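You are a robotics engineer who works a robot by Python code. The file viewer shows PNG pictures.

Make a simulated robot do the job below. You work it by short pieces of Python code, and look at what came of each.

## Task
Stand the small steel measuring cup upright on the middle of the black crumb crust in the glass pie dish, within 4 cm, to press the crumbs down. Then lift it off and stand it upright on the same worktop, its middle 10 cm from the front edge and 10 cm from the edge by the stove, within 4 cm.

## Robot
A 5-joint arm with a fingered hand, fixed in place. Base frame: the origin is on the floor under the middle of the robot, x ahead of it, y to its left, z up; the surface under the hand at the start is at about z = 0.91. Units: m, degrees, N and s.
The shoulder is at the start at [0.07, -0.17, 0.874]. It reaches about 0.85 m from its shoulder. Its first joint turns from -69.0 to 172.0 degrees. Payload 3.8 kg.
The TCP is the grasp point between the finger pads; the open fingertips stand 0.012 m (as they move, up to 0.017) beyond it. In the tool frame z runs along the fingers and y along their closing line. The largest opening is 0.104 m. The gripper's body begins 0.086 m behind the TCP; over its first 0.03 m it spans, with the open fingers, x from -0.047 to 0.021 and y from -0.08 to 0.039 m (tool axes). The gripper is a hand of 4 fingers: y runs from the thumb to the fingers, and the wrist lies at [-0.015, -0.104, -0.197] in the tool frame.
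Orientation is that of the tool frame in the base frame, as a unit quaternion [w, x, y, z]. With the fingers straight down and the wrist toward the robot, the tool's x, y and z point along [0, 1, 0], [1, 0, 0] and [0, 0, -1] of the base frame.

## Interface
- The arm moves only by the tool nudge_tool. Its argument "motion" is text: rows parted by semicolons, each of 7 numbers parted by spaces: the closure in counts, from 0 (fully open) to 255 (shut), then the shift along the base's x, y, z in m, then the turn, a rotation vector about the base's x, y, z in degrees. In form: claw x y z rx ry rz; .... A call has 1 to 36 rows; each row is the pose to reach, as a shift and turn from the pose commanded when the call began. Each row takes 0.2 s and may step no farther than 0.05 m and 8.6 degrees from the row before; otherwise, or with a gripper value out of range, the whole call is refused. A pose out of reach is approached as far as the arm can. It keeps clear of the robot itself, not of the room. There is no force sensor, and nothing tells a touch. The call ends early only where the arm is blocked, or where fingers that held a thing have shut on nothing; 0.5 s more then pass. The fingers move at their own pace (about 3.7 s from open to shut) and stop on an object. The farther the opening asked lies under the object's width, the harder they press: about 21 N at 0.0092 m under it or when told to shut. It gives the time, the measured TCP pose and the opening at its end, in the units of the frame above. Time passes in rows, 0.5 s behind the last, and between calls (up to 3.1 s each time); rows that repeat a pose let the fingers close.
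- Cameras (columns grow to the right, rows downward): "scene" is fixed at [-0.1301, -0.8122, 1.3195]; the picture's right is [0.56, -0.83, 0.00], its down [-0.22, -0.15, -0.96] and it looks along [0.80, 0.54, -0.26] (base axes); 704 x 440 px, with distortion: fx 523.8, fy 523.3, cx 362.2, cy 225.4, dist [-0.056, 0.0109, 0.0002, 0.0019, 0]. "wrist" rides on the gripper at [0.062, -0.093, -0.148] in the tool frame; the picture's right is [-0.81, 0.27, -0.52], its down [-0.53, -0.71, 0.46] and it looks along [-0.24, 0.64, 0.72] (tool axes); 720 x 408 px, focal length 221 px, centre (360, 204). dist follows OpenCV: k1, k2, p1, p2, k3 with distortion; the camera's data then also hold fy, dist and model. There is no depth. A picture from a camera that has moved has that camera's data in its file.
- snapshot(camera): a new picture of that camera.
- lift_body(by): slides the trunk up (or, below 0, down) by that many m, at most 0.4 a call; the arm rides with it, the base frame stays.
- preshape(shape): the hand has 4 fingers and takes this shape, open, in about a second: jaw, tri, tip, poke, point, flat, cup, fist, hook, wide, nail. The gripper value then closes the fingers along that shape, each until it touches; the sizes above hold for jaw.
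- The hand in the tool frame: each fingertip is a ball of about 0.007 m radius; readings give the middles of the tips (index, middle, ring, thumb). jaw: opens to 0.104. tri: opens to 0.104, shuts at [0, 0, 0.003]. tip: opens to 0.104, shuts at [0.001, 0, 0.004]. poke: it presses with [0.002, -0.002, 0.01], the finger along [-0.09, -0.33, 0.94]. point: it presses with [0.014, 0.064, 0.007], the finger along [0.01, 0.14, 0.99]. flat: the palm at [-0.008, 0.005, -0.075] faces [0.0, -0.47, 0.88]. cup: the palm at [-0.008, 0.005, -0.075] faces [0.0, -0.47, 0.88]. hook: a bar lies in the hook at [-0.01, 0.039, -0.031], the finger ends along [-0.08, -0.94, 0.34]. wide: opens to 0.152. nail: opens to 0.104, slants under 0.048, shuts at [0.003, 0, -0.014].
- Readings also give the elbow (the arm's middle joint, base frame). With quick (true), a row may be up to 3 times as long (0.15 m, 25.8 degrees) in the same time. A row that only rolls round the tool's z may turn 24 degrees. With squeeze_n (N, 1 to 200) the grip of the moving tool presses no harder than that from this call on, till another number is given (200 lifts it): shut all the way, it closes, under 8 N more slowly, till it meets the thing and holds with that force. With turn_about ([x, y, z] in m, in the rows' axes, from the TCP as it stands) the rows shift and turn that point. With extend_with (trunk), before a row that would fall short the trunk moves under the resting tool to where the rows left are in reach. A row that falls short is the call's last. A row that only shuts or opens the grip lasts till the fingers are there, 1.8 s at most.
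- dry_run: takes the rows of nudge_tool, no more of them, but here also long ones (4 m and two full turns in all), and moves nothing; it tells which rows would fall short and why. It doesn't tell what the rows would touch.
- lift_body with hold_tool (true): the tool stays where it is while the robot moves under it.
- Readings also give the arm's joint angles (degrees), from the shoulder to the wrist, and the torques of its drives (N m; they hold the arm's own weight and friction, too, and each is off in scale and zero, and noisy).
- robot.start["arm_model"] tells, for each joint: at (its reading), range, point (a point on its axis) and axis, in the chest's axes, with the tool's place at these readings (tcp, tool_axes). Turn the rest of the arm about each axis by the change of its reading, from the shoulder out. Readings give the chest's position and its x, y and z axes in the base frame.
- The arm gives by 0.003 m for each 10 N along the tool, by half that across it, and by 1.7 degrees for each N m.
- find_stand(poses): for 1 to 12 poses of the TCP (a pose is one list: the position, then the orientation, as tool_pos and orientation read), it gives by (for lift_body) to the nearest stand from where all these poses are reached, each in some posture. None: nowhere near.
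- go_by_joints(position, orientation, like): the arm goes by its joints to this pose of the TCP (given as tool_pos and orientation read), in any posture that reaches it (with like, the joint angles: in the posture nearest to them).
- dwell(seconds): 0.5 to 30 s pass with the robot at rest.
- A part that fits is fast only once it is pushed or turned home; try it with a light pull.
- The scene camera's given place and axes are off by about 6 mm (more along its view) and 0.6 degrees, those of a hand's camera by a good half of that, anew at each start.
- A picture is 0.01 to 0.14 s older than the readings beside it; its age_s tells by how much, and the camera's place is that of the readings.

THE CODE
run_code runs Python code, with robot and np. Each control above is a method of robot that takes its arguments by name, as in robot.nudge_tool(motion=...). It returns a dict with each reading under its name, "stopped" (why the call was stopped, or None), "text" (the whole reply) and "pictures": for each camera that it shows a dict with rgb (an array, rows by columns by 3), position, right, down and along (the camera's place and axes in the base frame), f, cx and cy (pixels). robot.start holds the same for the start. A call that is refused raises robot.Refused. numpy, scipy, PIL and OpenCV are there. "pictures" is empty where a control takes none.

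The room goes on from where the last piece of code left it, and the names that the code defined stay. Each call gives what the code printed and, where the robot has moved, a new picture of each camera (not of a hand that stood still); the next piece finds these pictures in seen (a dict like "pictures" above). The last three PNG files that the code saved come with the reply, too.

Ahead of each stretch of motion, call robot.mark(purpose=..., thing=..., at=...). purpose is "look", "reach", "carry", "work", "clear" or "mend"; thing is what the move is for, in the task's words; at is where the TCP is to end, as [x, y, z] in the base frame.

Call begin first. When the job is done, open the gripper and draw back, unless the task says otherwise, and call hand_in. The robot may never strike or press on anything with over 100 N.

Request:
begin()

```text
The code runs in /workdir/runs/start0.
t: 0.0
tool_pos: [0.5965, -0.0468, 1.1236]
orientation: [0.0, 0.707, 0.707, 0.0]
finger_gap: 0.1035
shape: jaw
fingertips: [[0.0058, 0.0582, 0.0032], [-0.0113, 0.0594, 0.0037], [-0.0274, 0.0601, 0.0002], [0.0007, -0.0588, 0.0022]]
joint angles: [127.0, -10.0, 0.0, 20.8, 0.0, -110.8, 10.0]
joint torques: [15.11, -0.14, -0.73, 4.35, 0.01, 0.74, 0.03]
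elbow: [0.3208, -0.1126, 1.0992]
trunk travel left (down, up): [-0.327, 0.613]
chest position: [0.0001, -0.0008, 0.8735]
chest axes: [[1.0, -0.0002, -0.0001], [0.0002, 1.0, 0.0001], [0.0001, -0.0001, 1.0]]
at 0 s; pictures: scene, wrist
```

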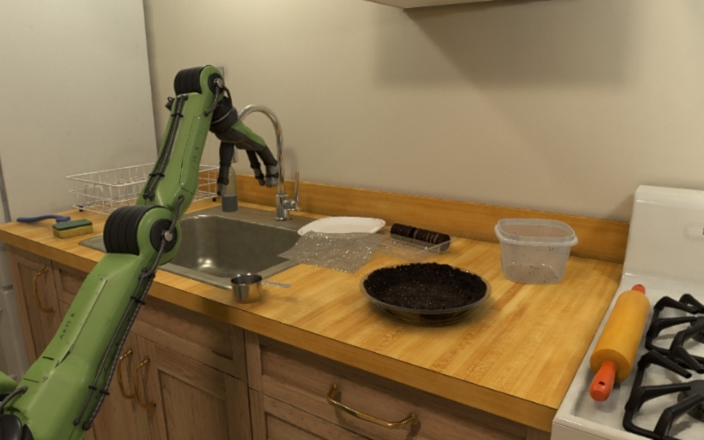

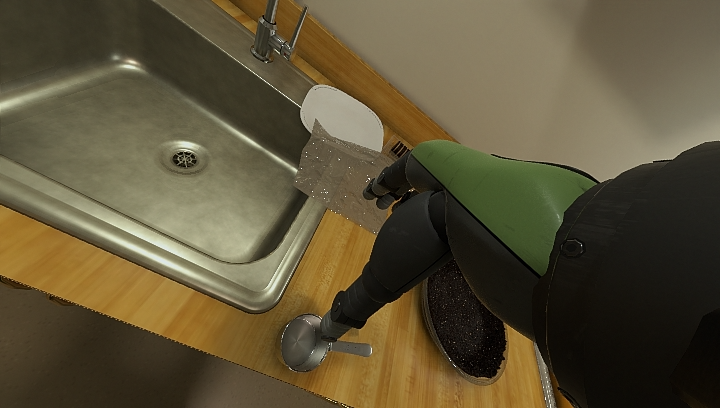

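```python
import cv2, pprint
from PIL import Image
S=robot.start
print(S.keys())
pprint.pprint(S['arm_model'])
for k,p in S['pictures'].items():
    print(k,{a:b for a,b in p.items() if a!='rgb'})
def crop(p,box,s,name):
    im=Image.fromarray(np.asarray(p['rgb']).astype(np.uint8)).crop(box)
    im=im.resize((im.width*s,im.height*s),Image.BICUBIC); im.save(name)
sc=S['pictures']['scene']; wr=S['pictures']['wrist']
crop(sc,(210,250,310,320),10,'a.png')
crop(wr,(260,290,390,390),8,'b.png')
crop(sc,(340,220,704,440),3,'c.png')
```

```text
dict_keys(['stopped', 'text', 't', 'tool_pos', 'orientation', 'finger_gap', 'shape', 'fingertips', 'joint angles', 'joint torques', 'elbow', 'trunk travel left (down, up)', 'chest position', 'chest axes', 'pictures', 'arm_model'])
{'at': [127.01, -10.01, 0.0, 20.8, 0.0, -110.8, 10.01],
 'axis': [[0.0, -1.0, 0.0001],
          [0.6019, -0.0001, -0.7985],
          [0.0, 0.0, 0.0],
          [0.1388, -0.9848, 0.1047],
          [0.0, 0.0, 0.0],
          [0.1388, -0.9848, 0.1047],
          [0.6019, -0.0001, -0.7986]],
 'point': [[0.07, -0.1003, 0.0001],
           [0.07, -0.1695, 0.0001],
           [0.1501, -0.1518, 0.0605],
           [0.3191, -0.1105, 0.225],
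           [0.3914, -0.0939, 0.2851],
           [0.4919, -0.0626, 0.4466],
           [0.525, -0.0626, 0.4026]],
 'range': [[-66.0, 170.0],
           [-23.0, 147.0],
           [0.0, 0.0],
           [2.0, 144.0],
           [0.0, 0.0],
           [-115.0, 115.0],
           [-172.0, 172.0]],
 'slides': [False, False, False, False, False, False, False],
 'tcp': [0.5963, -0.0476, 0.2493],
 'tool_axes': [[0.0, 1.0, -0.0001], [1.0, 0.0, 0.0], [0.0, -0.0001, -1.0]]}
scene {'position': array([-0.1301, -0.8122,  1.3195]), 'right': array([ 0.5578, -0.83  ,  0.    ]), 'down': array([-0.2195, -0.1475, -0.9644]), 'along': array([ 0.8004,  0.5379, -0.2645]), 'f': 523.8, 'cx': 362.2, 'cy': 225.4, 'fy': 523.3, 'dist': array([-0.056 ,  0.0109,  0.0002,  0.0019,  0.    ]), 'model': 'radial', 'age_s': 0.021}
wrist {'position': array([0.5056, 0.0155, 1.271 ]), 'right': array([ 0.2752, -0.8103,  0.5173]), 'down': array([-0.713 , -0.533 , -0.4556]), 'along': array([ 0.6449, -0.2435, -0.7244]), 'f': 221.0, 'cx': 360.0, 'cy': 204.0, 'age_s': 0.039}
at 0 s; pictures: a.png, b.png, c.png
```

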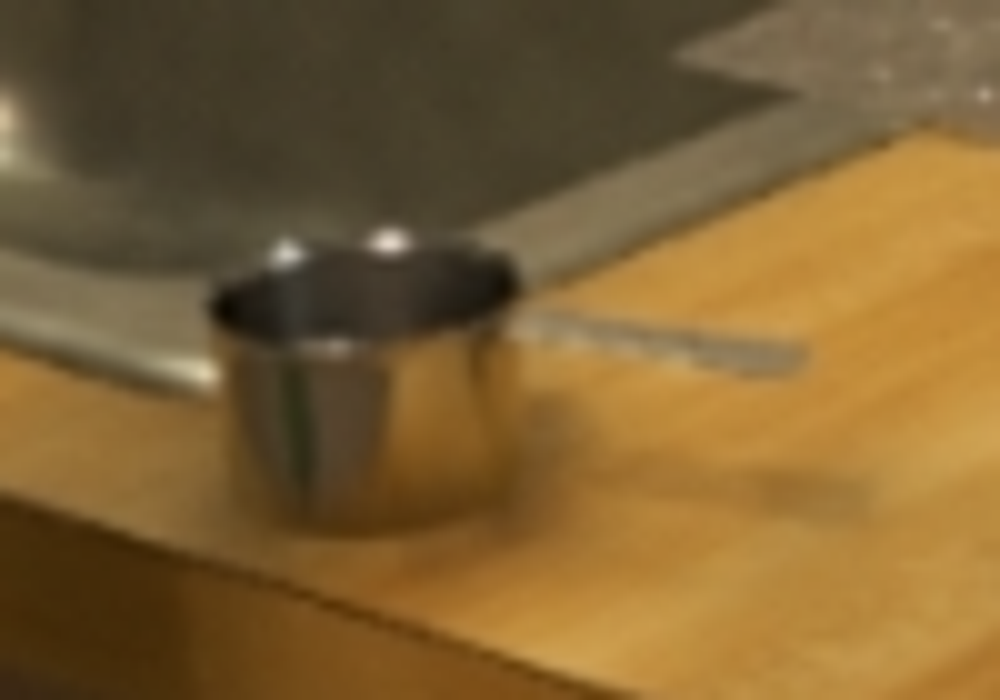

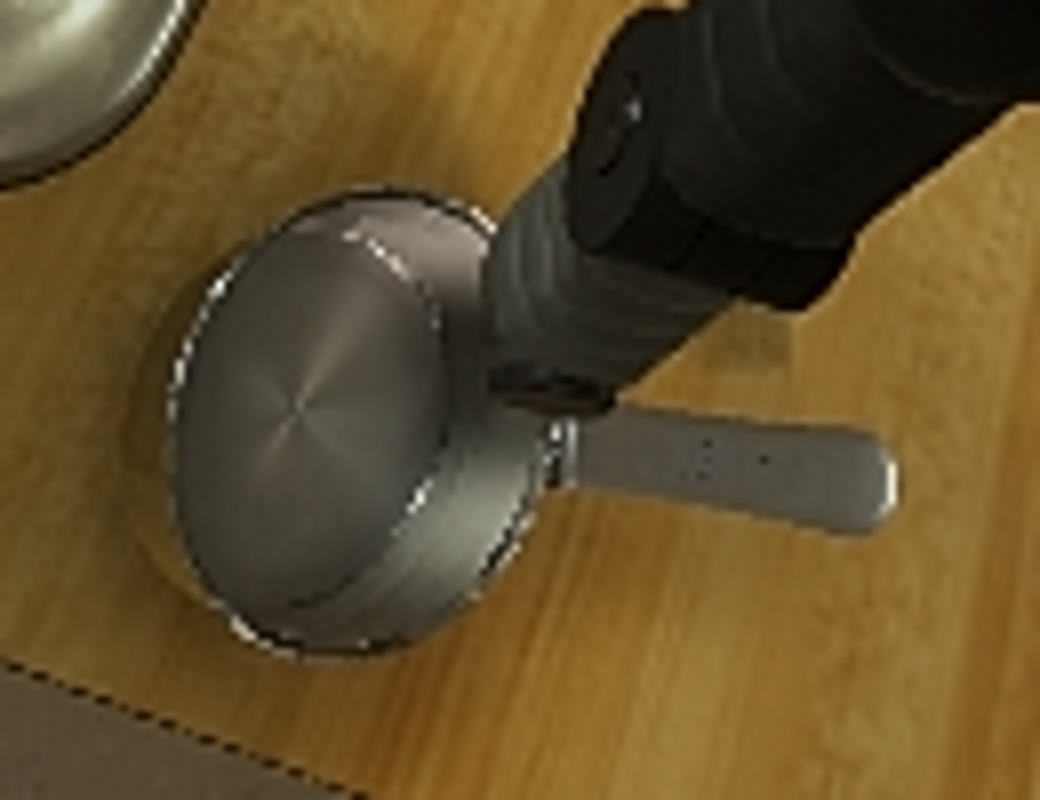

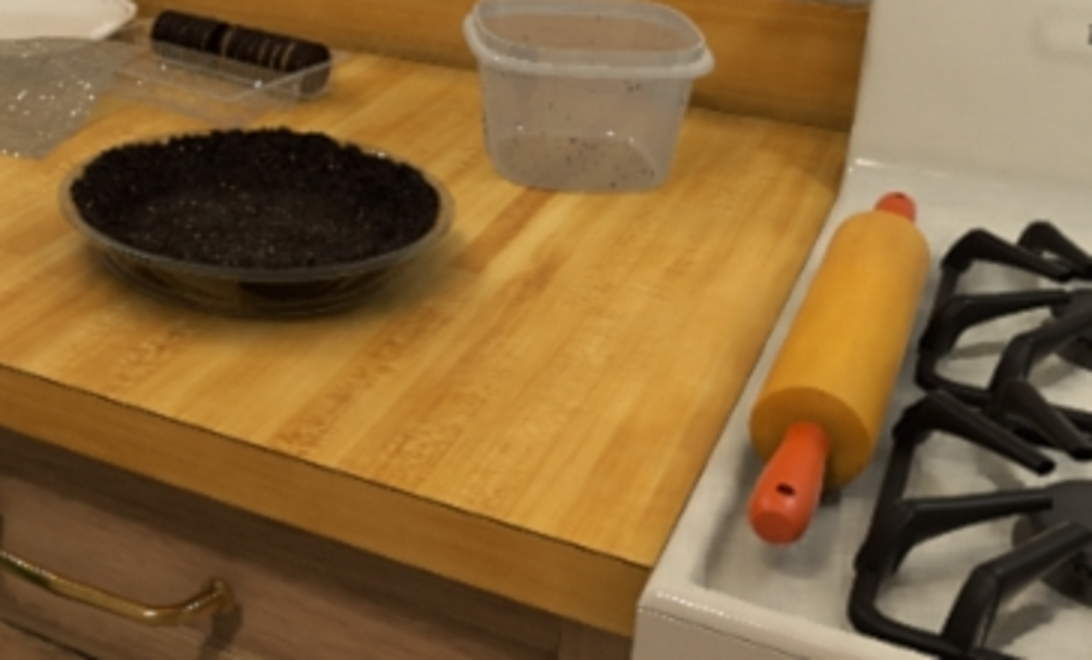

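```python
from scipy.spatial.transform import Rotation as Rot
from scipy.optimize import least_squares
np.set_printoptions(precision=4,suppress=True,linewidth=160)
def KD(p):
    K=np.array([[p['f'],0,p['cx']],[0,p.get('fy',p['f']),p['cy']],[0,0,1.]])
    return K,np.array(p.get('dist',np.zeros(5)),float)
def Rc(p): return np.array([p['right'],p['down'],p['along']]).T
def ray(p,u,v):
    K,D=KD(p); x=cv2.undistortPoints(np.array([[[u,v]]],float),K,D)[0,0]
    d=Rc(p)@np.array([x[0],x[1],1]); return np.array(p['position']),d/np.linalg.norm(d)
def onz(p,u,v,z):
    o,d=ray(p,u,v); return o+d*(z-o[2])/d[2]
def proj(p,X):
    X=np.atleast_2d(X); K,D=KD(p); c=(X-p['position'])@Rc(p)
    return cv2.projectPoints(c.astype(float),np.zeros(3),np.zeros(3),K,D)[0][:,0]
def tri(*obs):
    A=np.zeros((3,3));b=np.zeros(3);rs=[]
    for p,u,v in obs:
        o,d=ray(p,u,v);M=np.eye(3)-np.outer(d,d);A+=M;b+=M@o;rs.append((o,M))
    X=np.linalg.solve(A,b); return X,[np.linalg.norm(M@(X-o)) for o,M in rs]
A=lambda x,y:(210+x/10-.5,250+y/10-.5)
B=lambda x,y:(260+x/8-.5,290+y/8-.5)
C=lambda x,y:(340+x/3-.5,220+y/3-.5)
print('handle tip',tri((sc,*A(803,360)),(wr,*B(897,485))))
print('rim ctr',tri((sc,*A(365,295)),(wr,*B(362,423))))
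print('bottom ctr',tri((sc,*A(372,485)),(wr,*B(298,408))))
for z in (0.90,0.91,0.92):
    print(z)
    print(' front scene',[onz(sc,*q,z)[:2] for q in (A(0,490),A(620,695),C(0,364),C(300,457),C(650,567))])
    print(' front wrist',[onz(wr,*q,z)[:2] for q in ((0,276),B(0,660),B(365,798))])
    print(' stove edge',[onz(sc,*q,z)[:2] for q in (C(652,567),C(750,370),C(838,195))])
```

```text
handle tip (array([ 0.5625, -0.186 ,  0.9505]), [np.float64(0.004276980693261923), np.float64(0.004276980693261698)])
rim ctr (array([ 0.5405, -0.0892,  0.9479]), [np.float64(0.0023225183187102223), np.float64(0.002322518318710094)])
bottom ctr (array([ 0.5418, -0.089 ,  0.9079]), [np.float64(0.004233101345044874), np.float64(0.004233101345044962)])
0.9
 front scene [array([ 0.5049, -0.0144]), array([ 0.5062, -0.1836]), array([ 0.5086, -0.3369]), array([ 0.5131, -0.5197]), array([ 0.5146, -0.6912])]
 front wrist [array([0.4979, 0.2107]), array([ 0.4993, -0.0641]), array([ 0.4993, -0.1315])]
 stove edge [array([ 0.515, -0.692]), array([ 0.7336, -0.6902]), array([ 1.0473, -0.6891])]
0.91
 front scene [array([ 0.4898, -0.0334]), array([ 0.4911, -0.1986]), array([ 0.4934, -0.3482]), array([ 0.4978, -0.5267]), array([ 0.4992, -0.6941])]
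 front wrist [array([0.4981, 0.2055]), array([ 0.4994, -0.062 ]), array([ 0.4994, -0.1275])]
 stove edge [array([ 0.4997, -0.6948]), array([ 0.713 , -0.6931]), array([ 1.0193, -0.692 ])]
0.92
 front scene [array([ 0.4746, -0.0524]), array([ 0.4759, -0.2136]), array([ 0.4782, -0.3595]), array([ 0.4824, -0.5336]), array([ 0.4838, -0.697 ])]
 front wrist [array([0.4983, 0.2002]), array([ 0.4996, -0.0598]), array([ 0.4996, -0.1235])]
 stove edge [array([ 0.4843, -0.6977]), array([ 0.6924, -0.696 ]), array([ 0.9912, -0.695 ])]
at 0 s; pictures: none, as the robot has not moved
```

```python
crop(wr,(400,240,540,400),6,'a.png')
crop(sc,(350,250,500,335),8,'b.png')
def fitcirc(obs,x0):
    def res(x):
        return [np.linalg.norm(onz(p,u,v,x[2])[:2]-x[:2])-x[3] for p,pts in obs for u,v in pts]
    r=least_squares(res,x0); return r.x,np.abs(r.fun).max()
cw=[B(*q) for q in [(390,188),(300,212),(220,285),(178,370),(172,460),(195,570),(243,632),(330,657),(420,632),(490,568),(535,480),(480,220)]]
cs=[A(*q) for q in [(210,308),(240,340),(335,348),(430,335),(500,308),(520,280),(470,247),(390,241),(288,255),(235,278)]]
print(fitcirc([(wr,cw),(sc,cs)],[.54,-.09,.95,.03]))
for z in (.94,.95,.96):
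    for p,pts in ((wr,cw),(sc,cs)):
        P=np.array([onz(p,u,v,z)[:2] for u,v in pts])
        r=least_squares(lambda x:np.linalg.norm(P-x[:2],axis=1)-x[2],[.54,-.09,.03]);print(z,r.x,np.abs(r.fun).max())
print('handle',[onz(wr,*B(*q),.95) for q in [(575,420),(572,487),(860,430),(860,535),(897,485)]])
bw=[B(*q) for q in [(352,233),(405,272),(437,320),(447,400),(422,495),(360,575),(290,608)]]
for z in (.905,.91):
    P=np.array([onz(wr,u,v,z)[:2] for u,v in bw]); c=onz(wr,*B(298,408),z); print(c,np.linalg.norm(P-c[:2],axis=1))
```

```text
(array([ 0.5419, -0.0891,  0.9474,  0.0305]), np.float64(0.004855866091078211))
0.94 [ 0.5456 -0.0937  0.0326] 0.0008326813071352288
0.94 [ 0.5525 -0.0729  0.03  ] 0.0017919375530689279
0.95 [ 0.5444 -0.0904  0.0316] 0.0008075252367816844
0.95 [ 0.5345 -0.0923  0.0292] 0.0017447195683173052
0.96 [ 0.5432 -0.0871  0.0306] 0.0007823671508551504
0.96 [ 0.5165 -0.1118  0.0285] 0.0016975005887929669
handle [array([ 0.5545, -0.1251,  0.95  ]), array([ 0.5457, -0.1283,  0.95  ]), array([ 0.5715, -0.1797,  0.95  ]), array([ 0.5565, -0.1844,  0.95  ]), array([ 0.566 , -0.1898,  0.95  ])]
[ 0.5455 -0.0926  0.905 ] [0.0289 0.0281 0.0285 0.0282 0.0284 0.029  0.0293]
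[ 0.5449 -0.0911  0.91  ] [0.0285 0.0277 0.0281 0.0278 0.028  0.0286 0.0289]
at 0 s; pictures: a.png, b.png
```

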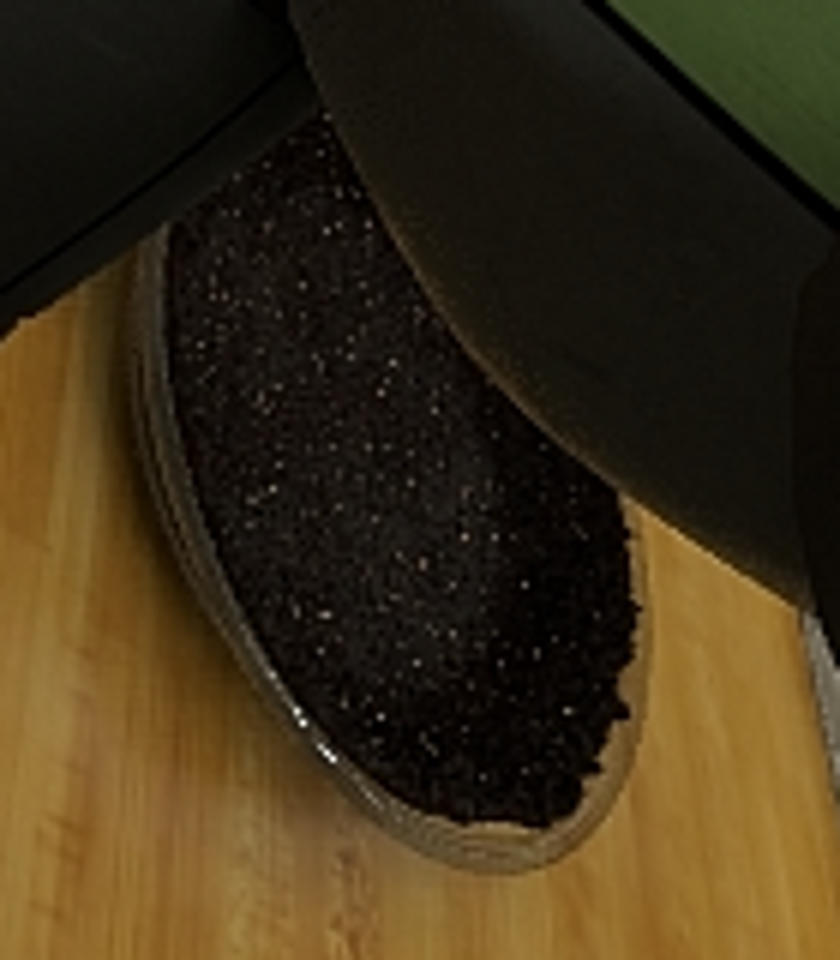

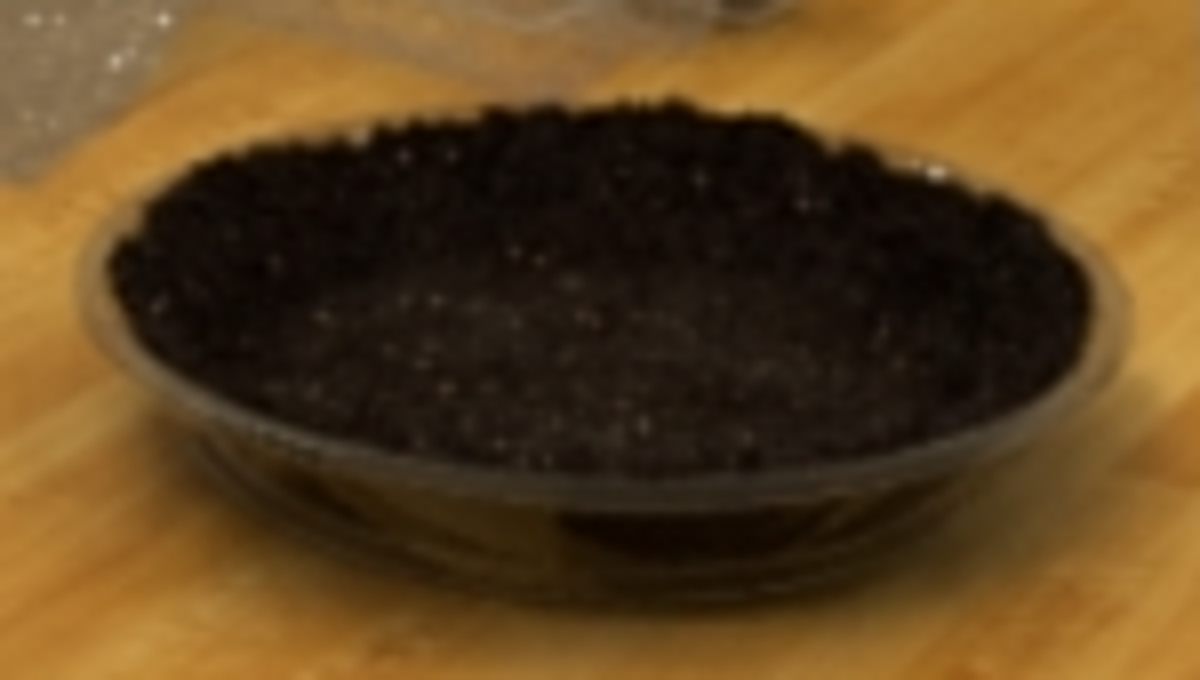

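```python
D_=lambda x,y:(400+x/6-.5,240+y/6-.5)
E_=lambda x,y:(350+x/8-.5,250+y/8-.5)
dw=[D_(*q) for q in [(640,510),(652,620),(643,750),(600,835),(520,873),(440,860),(370,810),(290,725),(200,560),(150,400),(142,260)]]
ds=[E_(*q) for q in [(73,280),(100,350),(200,420),(350,475),(550,507),(700,510),(900,485),(1050,425),(1120,360),(1133,310),(1100,245),(1000,185),(860,135),(330,125),(150,190)]]
print(fitcirc([(wr,dw),(sc,ds)],[.66,-.37,.95,.12]))
for z in (.935,.945,.955):
    for p,pts in ((wr,dw),(sc,ds)):
        P=np.array([onz(p,u,v,z)[:2] for u,v in pts])
        r=least_squares(lambda x:np.linalg.norm(P-x[:2],axis=1)-x[2],[.66,-.37,.12]);print(z,r.x,np.abs(r.fun).max())
print('dish base',[onz(sc,*E_(*q),.907) for q in [(200,460),(380,570),(640,612),(880,580)]])
M=S['arm_model']
def fk(q,dz=0):
    p=np.array(M['tcp']);R=np.array(M['tool_axes']).T
    for i in reversed(range(7)):
        a=np.array(M['axis'][i]); 
        if not a.any(): continue
        r=Rot.from_rotvec(a/np.linalg.norm(a)*np.radians(q[i]-M['at'][i])).as_matrix()
        c=np.array(M['point'][i]); p=c+r@(p-c); R=r@R
    return p+np.array(S['chest position'])+[0,0,dz],R
idx=[0,1,3,5,6]
def full(x):
    q=np.zeros(7);q[idx]=x;return q
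def ikdown(P,dz=0,x0=None):
    x0=np.array(M['at'])[idx] if x0 is None else x0
    lo=np.array(M['range'])[idx]
    def res(x):
        p,R=fk(full(x),dz); return np.r_[(p-P)*10,R[:2,2]]
    r=least_squares(res,x0,bounds=(lo[:,0],lo[:,1])); p,R=fk(full(r.x),dz)
    return r.x,np.degrees(np.arctan2(R[1,1],R[0,1])),np.abs(r.fun).max()
for dz in (-.1,0,.1,.2,.3,.4,.5):
  print(dz)
  for P in ([.5965,-.0468,1.1236],[.544,-.09,.935],[.544,-.09,1.02],[.655,-.37,1.02],[.655,-.37,.95],[.6,-.593,1.02],[.6,-.593,.935]):
    print('  ',P,ikdown(np.array(P),dz))
```

```text
62271))
0.935 [ 0.7247 -0.4216  0.1343] 0.0012605813413514855
0.935 [ 0.7353 -0.3778  0.1301] 0.004441450513330919
0.945 [ 0.7181 -0.4086  0.1303] 0.001223064061460527
0.945 [ 0.7128 -0.3891  0.1267] 0.004325936224189059
0.955 [ 0.7116 -0.3956  0.1263] 0.001185546755191752
0.955 [ 0.6903 -0.4004  0.1233] 0.004210423542991948
dish base [array([ 0.6443, -0.3199,  0.907 ]), array([ 0.6166, -0.3854,  0.907 ]), array([ 0.6301, -0.4434,  0.907 ]), array([ 0.674 , -0.4807,  0.907 ])]
-0.1
   [0.5965, -0.0468, 1.1236] (array([138.6792,  -9.4046,  11.4472, -96.692 ,  12.1598]), np.float64(-1.8297766859940168), np.float64(0.2817329032075404))
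   [0.544, -0.09, 0.935] (array([ 129.2853,   -7.7847,    2.    , -115.    ,    1.2049]), np.float64(3.1296677562326316), np.float64(0.3489017283667206))
   [0.544, -0.09, 1.02] (array([ 137.7469,   -6.8902,    2.    , -112.5235,    7.7923]), np.float64(-2.5528154280230884), np.float64(0.1675493737173139))
   [0.655, -0.37, 1.02] (array([126.5917,  18.5346,  14.2656, -90.1446, -13.3998]), np.float64(-6.524812009166507), np.float64(0.227199267998662))
   [0.655, -0.37, 0.95] (array([121.0404,  19.1445,  14.6725, -94.6439, -14.7968]), np.float64(-5.233307220836683), np.float64(0.06321191595254928))
   [0.6, -0.593, 1.02] (array([125.1777,  36.4611,  20.2832, -78.8209, -21.9798]), np.float64(-20.95077393912613), np.float64(0.4118166003689121))
   [0.6, -0.593, 0.935] (array([118.104 ,  38.0169,  21.1695, -84.5823, -21.3404]), np.float64(-20.975751642452483), np.float64(0.23553221076273917))
0
   [0.5965, -0.0468, 1.1236] (array([ 128.1428,  -10.173 ,   18.4475, -109.5989,   10.4503]), np.float64(-0.3454330969872372), np.float64(4.863471050403873e-12))
   [0.544, -0.09, 0.935] (array([ 118.1214,   -8.9005,    2.    , -115.    ,   -8.9026]), np.float64(13.61834964803877), np.float64(0.499215047222547))
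   [0.544, -0.09, 1.02] (array([ 127.6933,   -7.9642,    2.    , -115.    ,   -0.3593]), np.float64(4.607287940558468), np.float64(0.37269382330446654))
   [0.655, -0.37, 1.02] (array([116.1541,  19.2671,  19.6679, -98.3543, -13.9748]), np.float64(-6.179472033459665), np.float64(1.4200343526783935e-09))
   [0.655, -0.37, 0.95] (array([  93.7211,   20.001 ,   54.0901, -110.5983,   -2.1038]), np.float64(-18.282315533619723), np.float64(1.6653345369377348e-15))
   [0.6, -0.593, 1.02] (array([116.7767,  38.2522,  21.2112, -85.2373, -21.0786]), np.float64(-21.168400880222787), np.float64(0.20576663374084578))
   [0.6, -0.593, 0.935] (array([108.9963,  39.3181,  20.705 , -86.9903, -18.4873]), np.float64(-23.417567671678245), np.float64(0.05095483570986855))
0.1
   [0.5965, -0.0468, 1.1236] (array([ 118.8809,  -11.0269,   19.0339, -115.    ,    7.0117]), np.float64(2.547294247351582), np.float64(0.240747162840486))
   [0.544, -0.09, 0.935] (array([ 106.1159,   -9.9549,    2.    , -115.    ,  -21.6209]), np.float64(31.07079545927292), np.float64(0.6024971749213145))
   [0.544, -0.09, 1.02] (array([ 116.3538,   -9.0544,    2.    , -115.    ,  -10.4803]), np.float64(15.512670404864393), np.float64(0.5191834137492843))
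   [0.655, -0.37, 1.02] (array([  87.7303,   20.3895,   60.7726, -111.6449,    1.3235]), np.float64(-21.432459442824335), np.float64(2.4868995751603507e-13))
   [0.655, -0.37, 0.95] (array([  75.5727,   21.1334,   71.5077, -111.3174,    8.5938]), np.float64(-27.405620004495553), np.float64(1.1102230246251565e-14))
   [0.6, -0.593, 1.02] (array([107.5958,  39.455 ,  20.4799, -86.9614, -17.807 ]), np.float64(-24.03242096699986), np.float64(0.02673954150540502))
   [0.6, -0.593, 0.935] (array([ 81.9364,  40.2708,  47.8342, -94.976 ,   8.6734]), np.float64(-46.936728815084926), np.float64(1.2710943408933417e-11))
0.2
   [0.5965, -0.0468, 1.1236] (array([ 111.0382,  -11.801 ,   13.9413, -115.    ,    2.7765]), np.float64(6.362709860719309), np.float64(0.44467553860897113))
   [0.544, -0.09, 0.935] (array([  94.0513,  -12.5898,    2.    , -115.    ,  -63.9237]), np.float64(91.71894769657172), np.float64(0.6487909397658439))
   [0.544, -0.09, 1.02] (array([ 104.2967,  -10.1537,    2.    , -115.    ,  -24.4739]), np.float64(35.47499380762268), np.float64(0.6074200961297654))
   [0.655, -0.37, 1.02] (array([  70.8733,   21.359 ,   74.6469, -110.2919,   11.4467]), np.float64(-29.464493861259125), np.float64(2.220446049250313e-15))
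   [0.655, -0.37, 0.95] (array([  60.8295,   21.63  ,   79.3588, -106.2052,   17.3792]), np.float64(-33.13223265576784), np.float64(1.3762648895265043e-14))
   [0.6, -0.593, 1.02] (array([ 78.9272,  40.4115,  49.9344, -95.0557,  11.9474]), np.float64(-49.47311477626276), np.float64(1.6732171204125734e-11))
   [0.6, -0.593, 0.935] (array([ 97.911 ,  40.4731,   2.    , -71.2966, -12.4896]), np.float64(-29.16313605773049), np.float64(0.1537919389704975))
0.3
   [0.5965, -0.0468, 1.1236] (array([  97.945 ,  -12.7355,   19.1758, -115.    ,  -12.706 ]), np.float64(23.805386915338563), np.float64(0.5121578514676711))
   [0.544, -0.09, 0.935] (array([  83.1818,  -12.8656,    2.    , -115.    , -137.1695]), np.float64(158.54980110032218), np.float64(0.4465436430330061))
   [0.544, -0.09, 1.02] (array([  92.2785,  -13.1123,    2.    , -115.    ,  -76.1318]), np.float64(105.6823178717806), np.float64(0.6700990688096267))
   [0.655, -0.37, 1.02] (array([  56.904 ,   21.6311,   80.3823, -103.7849,   19.5496]), np.float64(-34.2102477877147), np.float64(5.359068744326123e-10))
   [0.655, -0.37, 0.95] (array([ 89.0393,  19.6688,   2.    , -78.7808,  -7.3578]), np.float64(-13.349621539044998), np.float64(0.4165249586101233))
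   [0.6, -0.593, 1.02] (array([ 96.1306,  40.3299,   2.    , -70.3039, -10.3812]), np.float64(-31.00232058596843), np.float64(0.16041532233427186))
   [0.6, -0.593, 0.935] (array([ 53.9945,  39.3272,  54.9777, -85.0177,  38.2544]), np.float64(-65.73372620782258), np.float64(4.9960036108132044e-14))
0.4
   [0.5965, -0.0468, 1.1236] (array([  49.5028,  -13.2419,  102.4487, -115.    ,  -13.7901]), np.float64(21.014052267617938), np.float64(0.024636800994247365))
   [0.544, -0.09, 0.935] (array([  74.5872,  -10.4627,    2.    , -115.    , -170.627 ]), np.float64(-177.33191990205506), np.float64(0.1304019140707835))
   [0.544, -0.09, 1.02] (array([  81.7707,  -12.4807,    2.    , -115.    , -144.7229]), np.float64(164.1267968820584), np.float64(0.4182838978797965))
   [0.655, -0.37, 1.02] (array([ 86.0282,  19.472 ,   2.    , -75.8572,  -4.1927]), np.float64(-16.3556109910761), np.float64(0.4128862101770334))
   [0.655, -0.37, 0.95] (array([ 39.6483,  20.3401,  75.8147, -83.2632,  26.4152]), np.float64(-34.94645408366), np.float64(3.3306690738754696e-15))
   [0.6, -0.593, 1.02] (array([ 52.693 ,  39.037 ,  54.237 , -83.392 ,  39.3748]), np.float64(-66.0618674288951), np.float64(4.3298697960381105e-14))
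   [0.6, -0.593, 0.935] (array([ 47.4084,  36.9823,  46.7413, -71.4205,  42.5779]), np.float64(-65.2761113080385), np.float64(1.561155998539012e-09))
0.5
   [0.5965, -0.0468, 1.1236] (array([  37.4146,  -12.9916,  101.0419, -103.4226,  -17.245 ]), np.float64(21.900552589250605), np.float64(2.220446049250313e-15))
   [0.544, -0.09, 0.935] (array([ 12.4647,  -7.8922,  99.9757, -76.242 , -12.8574]), np.float64(12.043153445779089), np.float64(1.6430412586032617e-10))
   [0.544, -0.09, 1.02] (array([  73.4354,  -10.2553,    2.    , -115.    , -172.    ]), np.float64(-176.4353929996668), np.float64(0.06471936909042686))
   [0.655, -0.37, 1.02] (array([ 37.6964,  19.8966,  73.087 , -78.5205,  26.5905]), np.float64(-34.268266056565714), np.float64(2.220446049250313e-15))
   [0.655, -0.37, 0.95] (array([ 34.8905,  18.6446,  63.9012, -66.1013,  25.8422]), np.float64(-32.06987176742791), np.float64(1.1102230246251565e-13))
   [0.6, -0.593, 1.02] (array([ 46.9301,  36.5571,  44.676 , -68.725 ,  42.5292]), np.float64(-64.66889049205518), np.float64(3.9588181000221326e-10))
   [0.6, -0.593, 0.935] (array([ 50.6509,  33.9006,  21.4744, -45.8635,  35.9966]), np.float64(-57.57947766480777), np.float64(6.994405055138486e-14))
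at 0 s; pictures: none, as the robot has not moved
```

```python
lo=np.array(M['range'])[idx]
def ik(P,dz=0,up=np.array([0,0,-1.]),x0=None):
    def res(x):
        p,R=fk(full(x),dz); return np.r_[(p-P)*3,(R@up-[0,0,1])]
    best=None
    for s in ([x0] if x0 is not None else [[90,0,60,-100,0],[40,0,100,-90,0],[60,35,60,-90,20]]):
        r=least_squares(res,s,bounds=(lo[:,0],lo[:,1]),x_scale=30)
        if best is None or r.cost<best.cost: best=r
        if r.cost<1e-10: break
    p,R=fk(full(best.x),dz)
    return best.x,R,np.abs(best.fun).max()
yaw=lambda R:np.degrees(np.arctan2(R[1,1],R[0,1]))
for dz in (0,.1,.15,.2,.25,.3,.4):
  print(dz)
  for P in ([.5965,-.0468,1.1236],[.544,-.09,.935],[.544,-.09,1.02],[.708,-.398,1.02],[.708,-.398,.95],[.6,-.593,1.02],[.6,-.593,.935]):
    x,R,e=ik(np.array(P),dz); print('  ',P,x.round(0),round(yaw(R),1),round(e,3))
```

```text
0
   [0.5965, -0.0468, 1.1236] [ 128.  -10.   18. -110.   10.] -0.3 0.0
   [0.544, -0.09, 0.935] [  88.   -8.   67. -115.   -2.] 10.3 0.358
   [0.544, -0.09, 1.02] [ 118.   -7.   28. -115.    4.] 2.9 0.221
   [0.708, -0.398, 1.02] [116.  20.  14. -89. -13.] -8.5 0.077
   [0.708, -0.398, 0.95] [110.  21.  14. -86. -11.] -10.6 0.023
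   [0.6, -0.593, 1.02] [116.  38.  23. -94. -23.] -17.5 0.085
   [0.6, -0.593, 0.935] [109.  39.  21. -89. -19.] -22.5 0.02
0.1
   [0.5965, -0.0468, 1.1236] [ 109.  -11.   42. -115.    5.] 6.3 0.113
   [0.544, -0.09, 0.935] [  58.   -9.  102. -115.   -7.] 12.9 0.232
   [0.544, -0.09, 1.02] [  81.   -9.   76. -115.   -3.] 11.2 0.349
   [0.708, -0.398, 1.02] [108.  21.  14. -84. -10.] -11.6 0.001
   [0.708, -0.398, 0.95] [ 86.  21.  45. -95.   2.] -22.9 0.0
   [0.6, -0.593, 1.02] [107.  39.  21. -88. -18.] -23.6 0.011
   [0.6, -0.593, 0.935] [ 82.  40.  48. -95.   9.] -46.9 0.0
0.15
   [0.5965, -0.0468, 1.1236] [  98.  -11.   54. -115.    1.] 10.2 0.164
   [0.544, -0.09, 0.935] [  49.   -9.  109. -115.   -9.] 13.3 0.161
   [0.544, -0.09, 1.02] [  65.   -9.   94. -115.   -6.] 12.5 0.284
   [0.708, -0.398, 1.02] [ 90.  21.  41. -94.  -0.] -20.9 0.0
   [0.708, -0.398, 0.95] [ 77.  21.  53. -94.   8.] -26.8 0.0
   [0.6, -0.593, 1.02] [ 90.  40.  41. -94.  -0.] -39.6 0.0
   [0.6, -0.593, 0.935] [ 73.  41.  53. -95.  19.] -54.5 0.0
0.2
   [0.5965, -0.0468, 1.1236] [  86.  -12.   68. -115.   -2.] 13.9 0.182
   [0.544, -0.09, 0.935] [  43.   -9.  113. -115.  -10.] 13.8 0.096
   [0.544, -0.09, 1.02] [  55.   -9.  104. -115.   -8.] 13.0 0.21
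   [0.708, -0.398, 1.02] [ 81.  21.  50. -95.   6.] -25.4 0.0
   [0.708, -0.398, 0.95] [ 70.  21.  57. -92.  12.] -29.6 0.0
   [0.6, -0.593, 1.02] [ 79.  40.  50. -95.  12.] -49.5 0.0
   [0.6, -0.593, 0.935] [ 65.  41.  56. -93.  27.] -59.9 0.0
0.25
   [0.5965, -0.0468, 1.1236] [  74.  -13.   80. -115.   -6.] 16.6 0.161
   [0.544, -0.09, 0.935] [  37.   -9.  116. -115.  -12.] 14.6 0.041
   [0.544, -0.09, 1.02] [  47.   -9.  110. -115.   -9.] 13.4 0.141
   [0.708, -0.398, 1.02] [ 73.  21.  56. -93.  10.] -28.6 0.0
   [0.708, -0.398, 0.95] [ 64.  21.  59. -88.  15.] -31.6 0.0
   [0.6, -0.593, 1.02] [ 70.  41.  54. -94.  21.] -56.3 0.0
   [0.6, -0.593, 0.935] [ 59.  40.  56. -90.  33.] -63.6 0.0
0.3
   [0.5965, -0.0468, 1.1236] [  65.  -13.   90. -115.   -9.] 18.4 0.117
   [0.544, -0.09, 0.935] [  32.   -9.  116. -113.  -13.] 15.3 0.0
   [0.544, -0.09, 1.02] [  41.   -9.  114. -115.  -10.] 14.0 0.078
   [0.708, -0.398, 1.02] [ 67.  21.  58. -90.  14.] -30.9 0.0
   [0.708, -0.398, 0.95] [ 59.  21.  59. -84.  18.] -32.7 0.0
   [0.6, -0.593, 1.02] [ 63.  40.  56. -92.  29.] -61.2 0.0
   [0.6, -0.593, 0.935] [ 54.  39.  55. -85.  38.] -65.7 0.0
0.4
   [0.5965, -0.0468, 1.1236] [  50.  -13.  101. -115.  -14.] 21.3 0.012
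   [0.544, -0.09, 0.935] [ 20.  -9. 111. -95. -14.] 14.1 0.0
   [0.544, -0.09, 1.02] [  30.   -9.  116. -110.  -13.] 15.2 0.0
   [0.708, -0.398, 1.02] [ 56.  21.  58. -80.  19.] -33.0 0.0
   [0.708, -0.398, 0.95] [ 52.  20.  52. -71.  21.] -32.7 0.0
   [0.6, -0.593, 1.02] [ 53.  39.  54. -83.  39.] -66.1 0.0
   [0.6, -0.593, 0.935] [ 47.  37.  47. -71.  43.] -65.3 0.0
at 0 s; pictures: none, as the robot has not moved
```

```python
def quat(R):
    q=Rot.from_matrix(R).as_quat(); return [q[3],q[0],q[1],q[2]]
def Rq(q): return Rot.from_quat([q[1],q[2],q[3],q[0]]).as_matrix()
poses=[]
for P in ([.544,-.09,.935],[.708,-.398,.95],[.6,-.593,.935]):
    x,R,e=ik(np.array(P),.34); poses.append([float(v) for v in list(P)+quat(R)]); print(x,e)
print(robot.find_stand(poses=poses)['text'])
print(robot.find_stand(poses=poses[:1])['text'])
for m in ("0 0 0 0 0 0 3","0 0 0 0 0 0 8","0 0 0 0 0 0 20","0 -0.052 -0.043 -0.188 0 0 15"):
    print(m,'->',robot.dry_run(motion=m)['text'])
print('backsplash foot',onz(sc,*C(845,130),.907),onz(sc,*C(400,58),.907))
o,d=ray(sc,405,9);print(o+d*(1.14-o[0])/d[0])
```

```text
[  26.9605   -9.0682  115.0197 -106.0284  -13.4846] 4.999999969612645e-09
[ 55.6029  20.7106  57.0979 -79.0511  19.3979] 5.00000019165725e-09
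[ 50.7515  38.5014  52.649  -80.3814  40.8867] 4.99999974756804e-09
by: 0.3
by: 0.3
0 0 0 0 0 0 3 -> every row is in reach
fingertips at the last pose, as now bent (base frame): [[0.654, -0.039, 1.121], [0.656, -0.056, 1.12], [0.657, -0.073, 1.124], [0.537, -0.051, 1.122]]
0 0 0 0 0 0 8 -> would fall short: row 1 (row 1: the arm is stretched; short by 0.001 m and 7.0 degrees; no clear posture reaches the last pose from here; with extend_with the robot looks for a place from which the rows are in reach)
fingertips at the last pose, as now bent (base frame): [[0.653, -0.034, 1.121], [0.656, -0.05, 1.12], [0.659, -0.067, 1.124], [0.538, -0.056, 1.122]]
0 0 0 0 0 0 20 -> would fall short: row 1 (row 1: the arm is stretched; short by 0.001 m and 19.0 degrees; the last pose is in reach with the trunk moved by 0.55 m; with extend_with the robot looks for a place from which the rows are in reach)
fingertips at the last pose, as now bent (base frame): [[0.649, -0.022, 1.121], [0.656, -0.038, 1.12], [0.661, -0.054, 1.124], [0.541, -0.068, 1.122]]
0 -0.052 -0.043 -0.188 0 0 15 -> would fall short: row 1 (row 1: joint 4 at its end (1 is at the shoulder); short by 0.193 m and 14.0 degrees; the last pose is in reach with the trunk moved by 0.3 m; with extend_with the robot looks for a place from which the rows are in reach)
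fingertips at the last pose, as now bent (base frame): [[0.599, -0.07, 0.933], [0.604, -0.086, 0.932], [0.609, -0.102, 0.936], [0.487, -0.106, 0.934]]
backsplash foot [ 1.1821 -0.6734  0.907 ] [ 1.1714 -0.3009  0.907 ]
[ 1.14   -0.0927  1.5067]
at 0 s; pictures: scene, wrist
```

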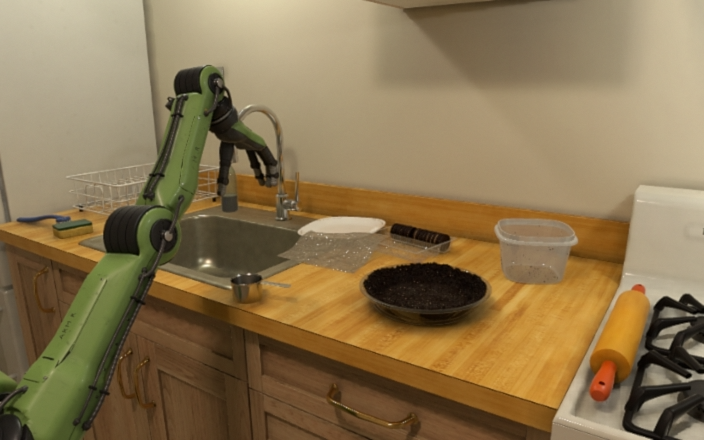

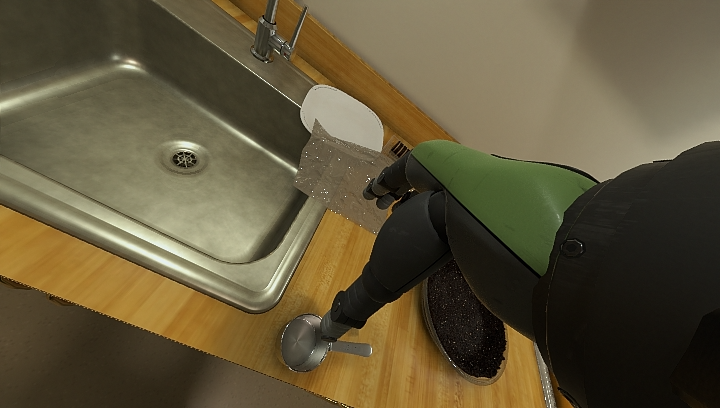

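```python
robot.mark(purpose="reach",thing="small steel measuring cup",at=[0.544,-0.089,0.933])
r=robot.preshape(shape="tri")
r=robot.lift_body(by=0.37); print(r['text'])
dz=r['chest position'][2]-S['chest position'][2]
cmdP=np.array(r['tool_pos']); cmdR=Rq(r['orientation'])
def rows(path):
    return "; ".join("%d %.4f %.4f %.4f %.2f %.2f %.2f"%(g,*(P-cmdP),*np.degrees(Rot.from_matrix(R@cmdR.T).as_rotvec())) for g,P,R in path)
def go(path,**k):
    global cmdP,cmdR,r,dz
    r=robot.nudge_tool(motion=rows(path),**k); print(r['text'])
    cmdP,cmdR=path[-1][1].copy(),path[-1][2].copy(); dz=r['chest position'][2]-S['chest position'][2]
ease=lambda n:(1-np.cos(np.pi*np.arange(1,n+1)/n))/2
q0=np.array(r['joint angles'])[idx]
q1,R1,e=ik(np.array([.544,-.089,1.0]),dz)
path=[(0,*fk(full(q0+(q1-q0)*s),dz)) for s in ease(19)]
print(q1,e,np.array([p[1] for p in path]))
d=robot.dry_run(motion=rows(path))['text'];print(d)
if d.startswith('every row'): go(path)
```

```text
t: 5.5
tool_pos: [0.596, -0.0475, 1.4929]
orientation: [0.0, 0.707, 0.707, 0.0]
finger_gap: 0.1023
shape: tri
fingertips: [[0.0075, 0.0584, 0.0031], [-0.0093, 0.06, 0.0038], [-0.0248, -0.0064, -0.055], [-0.0007, -0.0598, 0.0017]]
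joint angles: [127.0, -10.0, 0.0, 20.6, 0.0, -110.7, 10.1]
joint torques: [14.62, -0.65, -0.81, 4.23, 0.02, 0.7, 0.13]
elbow: [0.3183, -0.1101, 1.4696]
trunk travel left (down, up): [-0.697, 0.243]
chest position: [-0.0004, 0.0, 1.2442]
chest axes: [[1.0, 0.0, 0.0002], [0.0, 1.0, 0.0001], [-0.0002, -0.0001, 1.0]]
[  31.5375   -9.3069  116.2674 -111.8708  -13.226 ] 5.000000413701855e-09 [[ 0.5993 -0.0483  1.4898]
 [ 0.6063 -0.0479  1.4813]
 [ 0.6172 -0.0474  1.4668]
 [ 0.6306 -0.047   1.4461]
 [ 0.6452 -0.0468  1.4192]
 [ 0.659  -0.0471  1.3862]
 [ 0.6702 -0.0481  1.3479]
 [ 0.6771 -0.0499  1.3053]
 [ 0.6785 -0.0527  1.2603]
 [ 0.6739 -0.0564  1.2147]
 [ 0.6633 -0.0608  1.1706]
 [ 0.6477 -0.0656  1.1299]
 [ 0.6287 -0.0707  1.094 ]
 [ 0.608  -0.0756  1.0639]
 [ 0.5878 -0.0801  1.0399]
 [ 0.5699 -0.0838  1.0219]
 [ 0.5559 -0.0867  1.0095]
 [ 0.547  -0.0884  1.0023]
 [ 0.544  -0.089   1.    ]]
every row is in reach
fingertips at the last pose, as now bent (base frame): [[0.598, -0.066, 0.998], [0.604, -0.082, 0.997], [0.544, -0.115, 1.056], [0.487, -0.105, 0.999]]
t: 9.7
tool_pos: [0.5437, -0.0891, 1.0012]
orientation: [0.0, 0.607, 0.795, -0.002]
finger_gap: 0.1023
shape: tri
fingertips: [[0.0075, 0.0584, 0.0031], [-0.0093, 0.06, 0.0038], [-0.0248, -0.0064, -0.055], [-0.0007, -0.0598, 0.0017]]
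joint angles: [31.7, -9.2, 0.0, 116.2, 0.0, -112.2, -13.0]
joint torques: [12.52, -4.86, -0.94, 4.23, 0.01, 0.55, 0.06]
elbow: [0.2696, -0.1195, 0.977]
joints allow a turn about the tool's z of: [0.0, 0.0]
trunk travel left (down, up): [-0.697, 0.243]
chest position: [-0.0001, 0.0, 1.2441]
chest axes: [[1.0, 0.0, 0.0], [0.0, 1.0, 0.0001], [0.0, -0.0001, 1.0]]
at 10 s; pictures: scene, wrist
```

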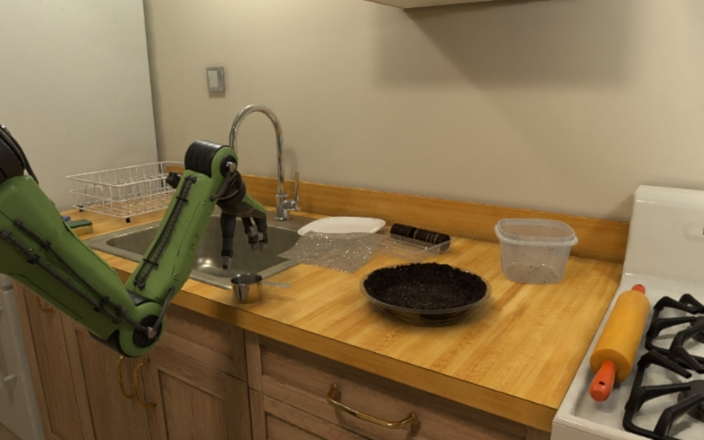

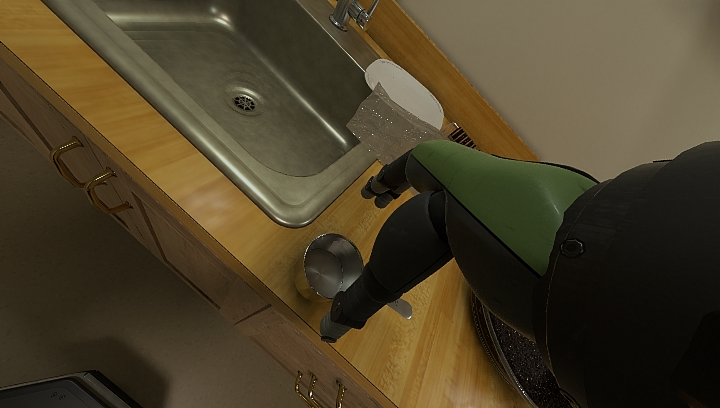

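```python
w1=seen['wrist'];s1=seen['scene']
def circ(c,rad,n=60):
    t=np.linspace(0,2*np.pi,n,endpoint=False); return np.c_[c[0]+rad*np.cos(t),c[1]+rad*np.sin(t),np.full(n,c[2])]
def over(p,box,s,name,sets,gain=1):
    im=Image.fromarray(np.clip(np.asarray(p['rgb'])*float(gain),0,255).astype(np.uint8)).crop(box)
    im=np.array(im.resize((im.width*s,im.height*s),Image.BICUBIC))
    for X,col in zip(sets,[(255,0,0),(0,255,255),(255,0,255),(0,255,0)]):
        for u,v in proj(p,X): cv2.circle(im,(int((u+.5-box[0])*s),int((v+.5-box[1])*s)),2,col,-1)
    Image.fromarray(im).save(name)
def tips(): return np.array(r['tool_pos'])+np.array(r['fingertips'])@Rq(r['orientation']).T
sets=[circ([.544,-.090,.95],.0315),circ([.544,-.090,.908],.029),tips()]
over(w1,(280,170,430,350),6,'a.png',sets,1.5)
over(s1,(200,220,310,320),9,'b.png',sets,1.3)
```

```text
at 10 s; pictures: a.png, b.png
```

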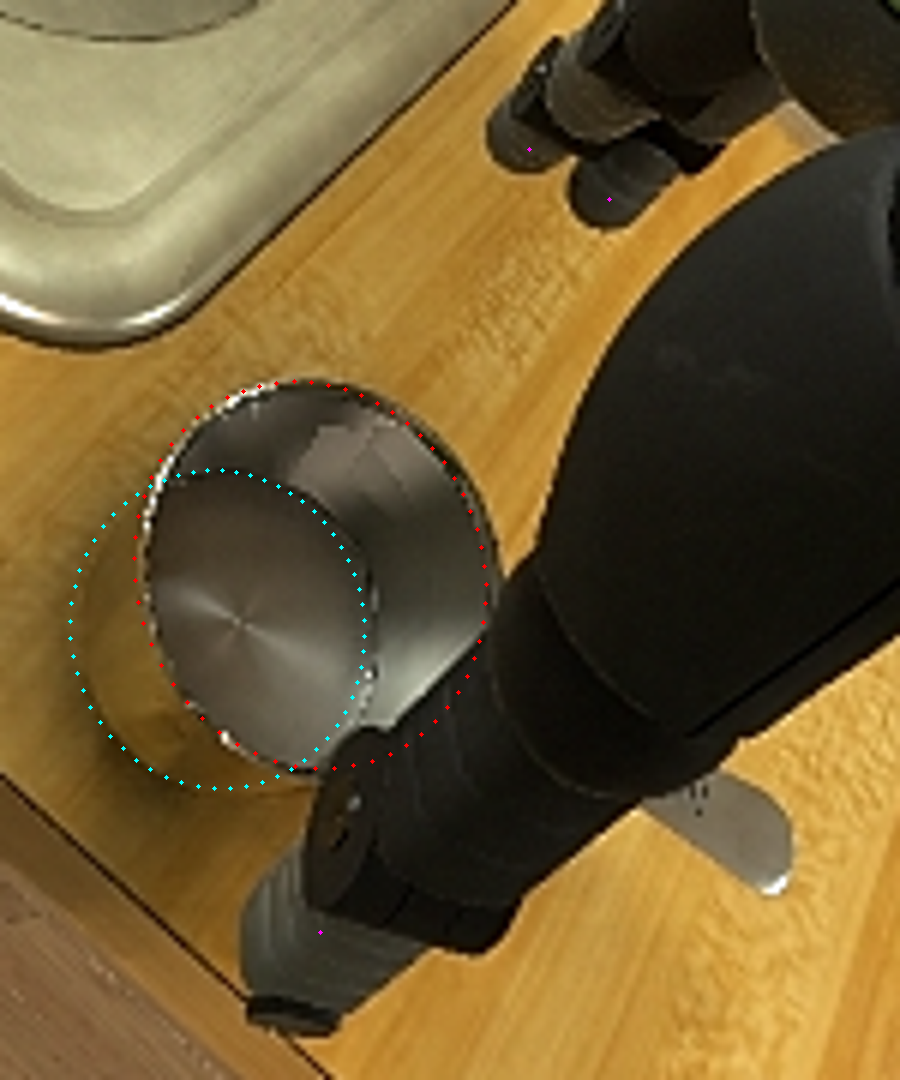

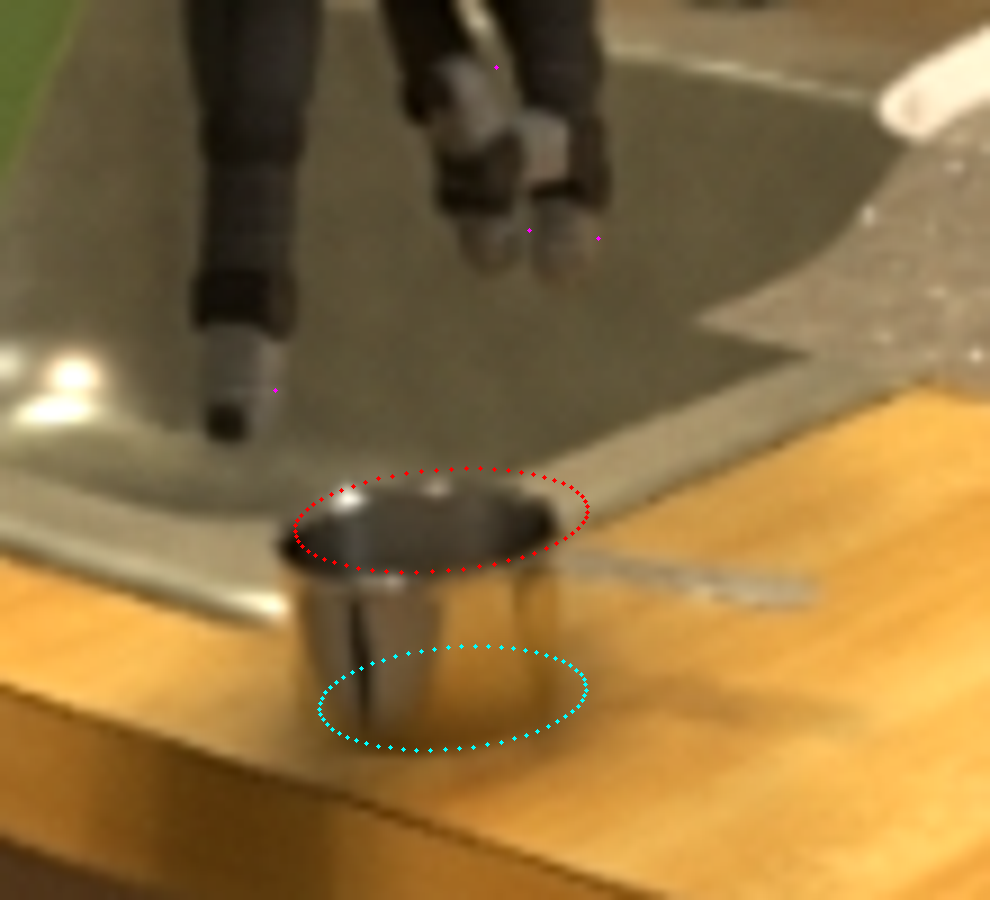

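```python
F_=lambda x,y:(280+x/6-.5,170+y/6-.5)
G_=lambda x,y:(200+x/9-.5,220+y/9-.5)
def adj(p,e):
    R=Rc(p); R2=R@Rot.from_rotvec(e[3:]).as_matrix(); q=dict(p)
    q['position']=p['position']+R@e[:3]; q['right'],q['down'],q['along']=R2.T; return q
cw1=[F_(*q) for q in [(310,381),(240,396),(175,445),(147,520),(150,620),(180,695),(228,742),(300,772),(385,403),(450,462),(490,540)]]
T1=tips()
def cres(p,pts,c,rad):
    P=proj(p,circ(c,rad,720)); out=[]
    for q in pts:
        i=np.argmin(np.linalg.norm(P-q,axis=1)); t=P[(i+1)%720]-P[i-1]; t/=np.linalg.norm(t); dd=q-P[i]; out.append(t[0]*dd[1]-t[1]*dd[0])
    return np.array(out)
def res(x):
    es,ew=x[:6],x[6:12]; s=adj(sc,es);a=adj(wr,ew);b=adj(w1,ew)
    cx,cy,zt,rt,zb=x[12:17];H=x[17:20];dx,dy,dzz,dr=x[20:24];xf=x[24]
    o=[es[:3]/.005,es[3:]/.008,ew[:3]/.003,ew[3:]/.005]
    o+=[cres(a,cw,[cx,cy,zt],rt)/.7,cres(b,cw1,[cx,cy,zt],rt)/.7,cres(s,cs,[cx,cy,zt],rt)/.7]
    o+=[cres(a,dw,[dx,dy,dzz],dr),cres(s,ds,[dx,dy,dzz],dr)]
    o+=[proj(a,[cx,cy,zb+.001])[0]-B(298,408),proj(b,[cx,cy,zb+.001])[0]-F_(240,625)]
    o+=[cres(s,[A(360,537),A(450,522)],[cx,cy,zb],rt-.002)]
    o+=[proj(a,H)[0]-B(897,485),proj(b,H)[0]-F_(780,890),proj(s,H)[0]-A(803,360)]
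    o+=[(proj(s,T1[[0,1,3]])-[G_(490,240),G_(560,250),G_(240,400)]).ravel(),(proj(b,T1[:2])-[F_(525,133),F_(608,190)]).ravel()/1.5]
    o+=[np.array([onz(s,*q,zb)[0]-xf for q in (A(0,490),A(620,695),C(0,364),C(300,457),C(650,567))])/.003]
    o+=[np.array([onz(a,*q,zb)[0]-xf for q in (B(0,660),B(365,798))]+[onz(b,*q,zb)[0]-xf for q in (F_(0,775),F_(330,1078))])/.001]
    return np.concatenate(o)
x0=np.r_[np.zeros(12),.544,-.09,.95,.031,.908,.566,-.19,.95,.708,-.398,.95,.126,.499]
sol=least_squares(res,x0,x_scale=.01,diff_step=None);x=sol.x;es,ew=x[:6],x[6:12]
print(es,ew,'\ncup',x[12:17],'handle',x[17:20],'dish',x[20:24],'front',x[24],np.abs(sol.fun).max())
sa=adj(sc,es)
print([onz(sa,*q,x[16]) for q in (C(652,567),C(750,370),C(838,195))])
dishc=x[20:24]
over(sa,(350,250,500,335),8,'a.png',[circ(dishc[:3],dishc[3]),circ([*dishc[:2],.92],.085),circ([*dishc[:2],x[16]],.095)],2.5)
```

```text
[ 0.0043 -0.0014 -0.0072  0.0004  0.0059  0.0048] [ 0.0011  0.0005  0.0056 -0.0057 -0.0021 -0.0008] 
cup [ 0.5457 -0.0926  0.9491  0.0314  0.9092] handle [ 0.564  -0.1921  0.9476] dish [ 0.7122 -0.401   0.9485  0.1259] front 0.5006943242459954 2.6192696313329975
[array([ 0.5022, -0.7043,  0.9092]), array([ 0.7168, -0.7042,  0.9092]), array([ 1.0243, -0.7053,  0.9092])]
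at 10 s; pictures: a.png
```

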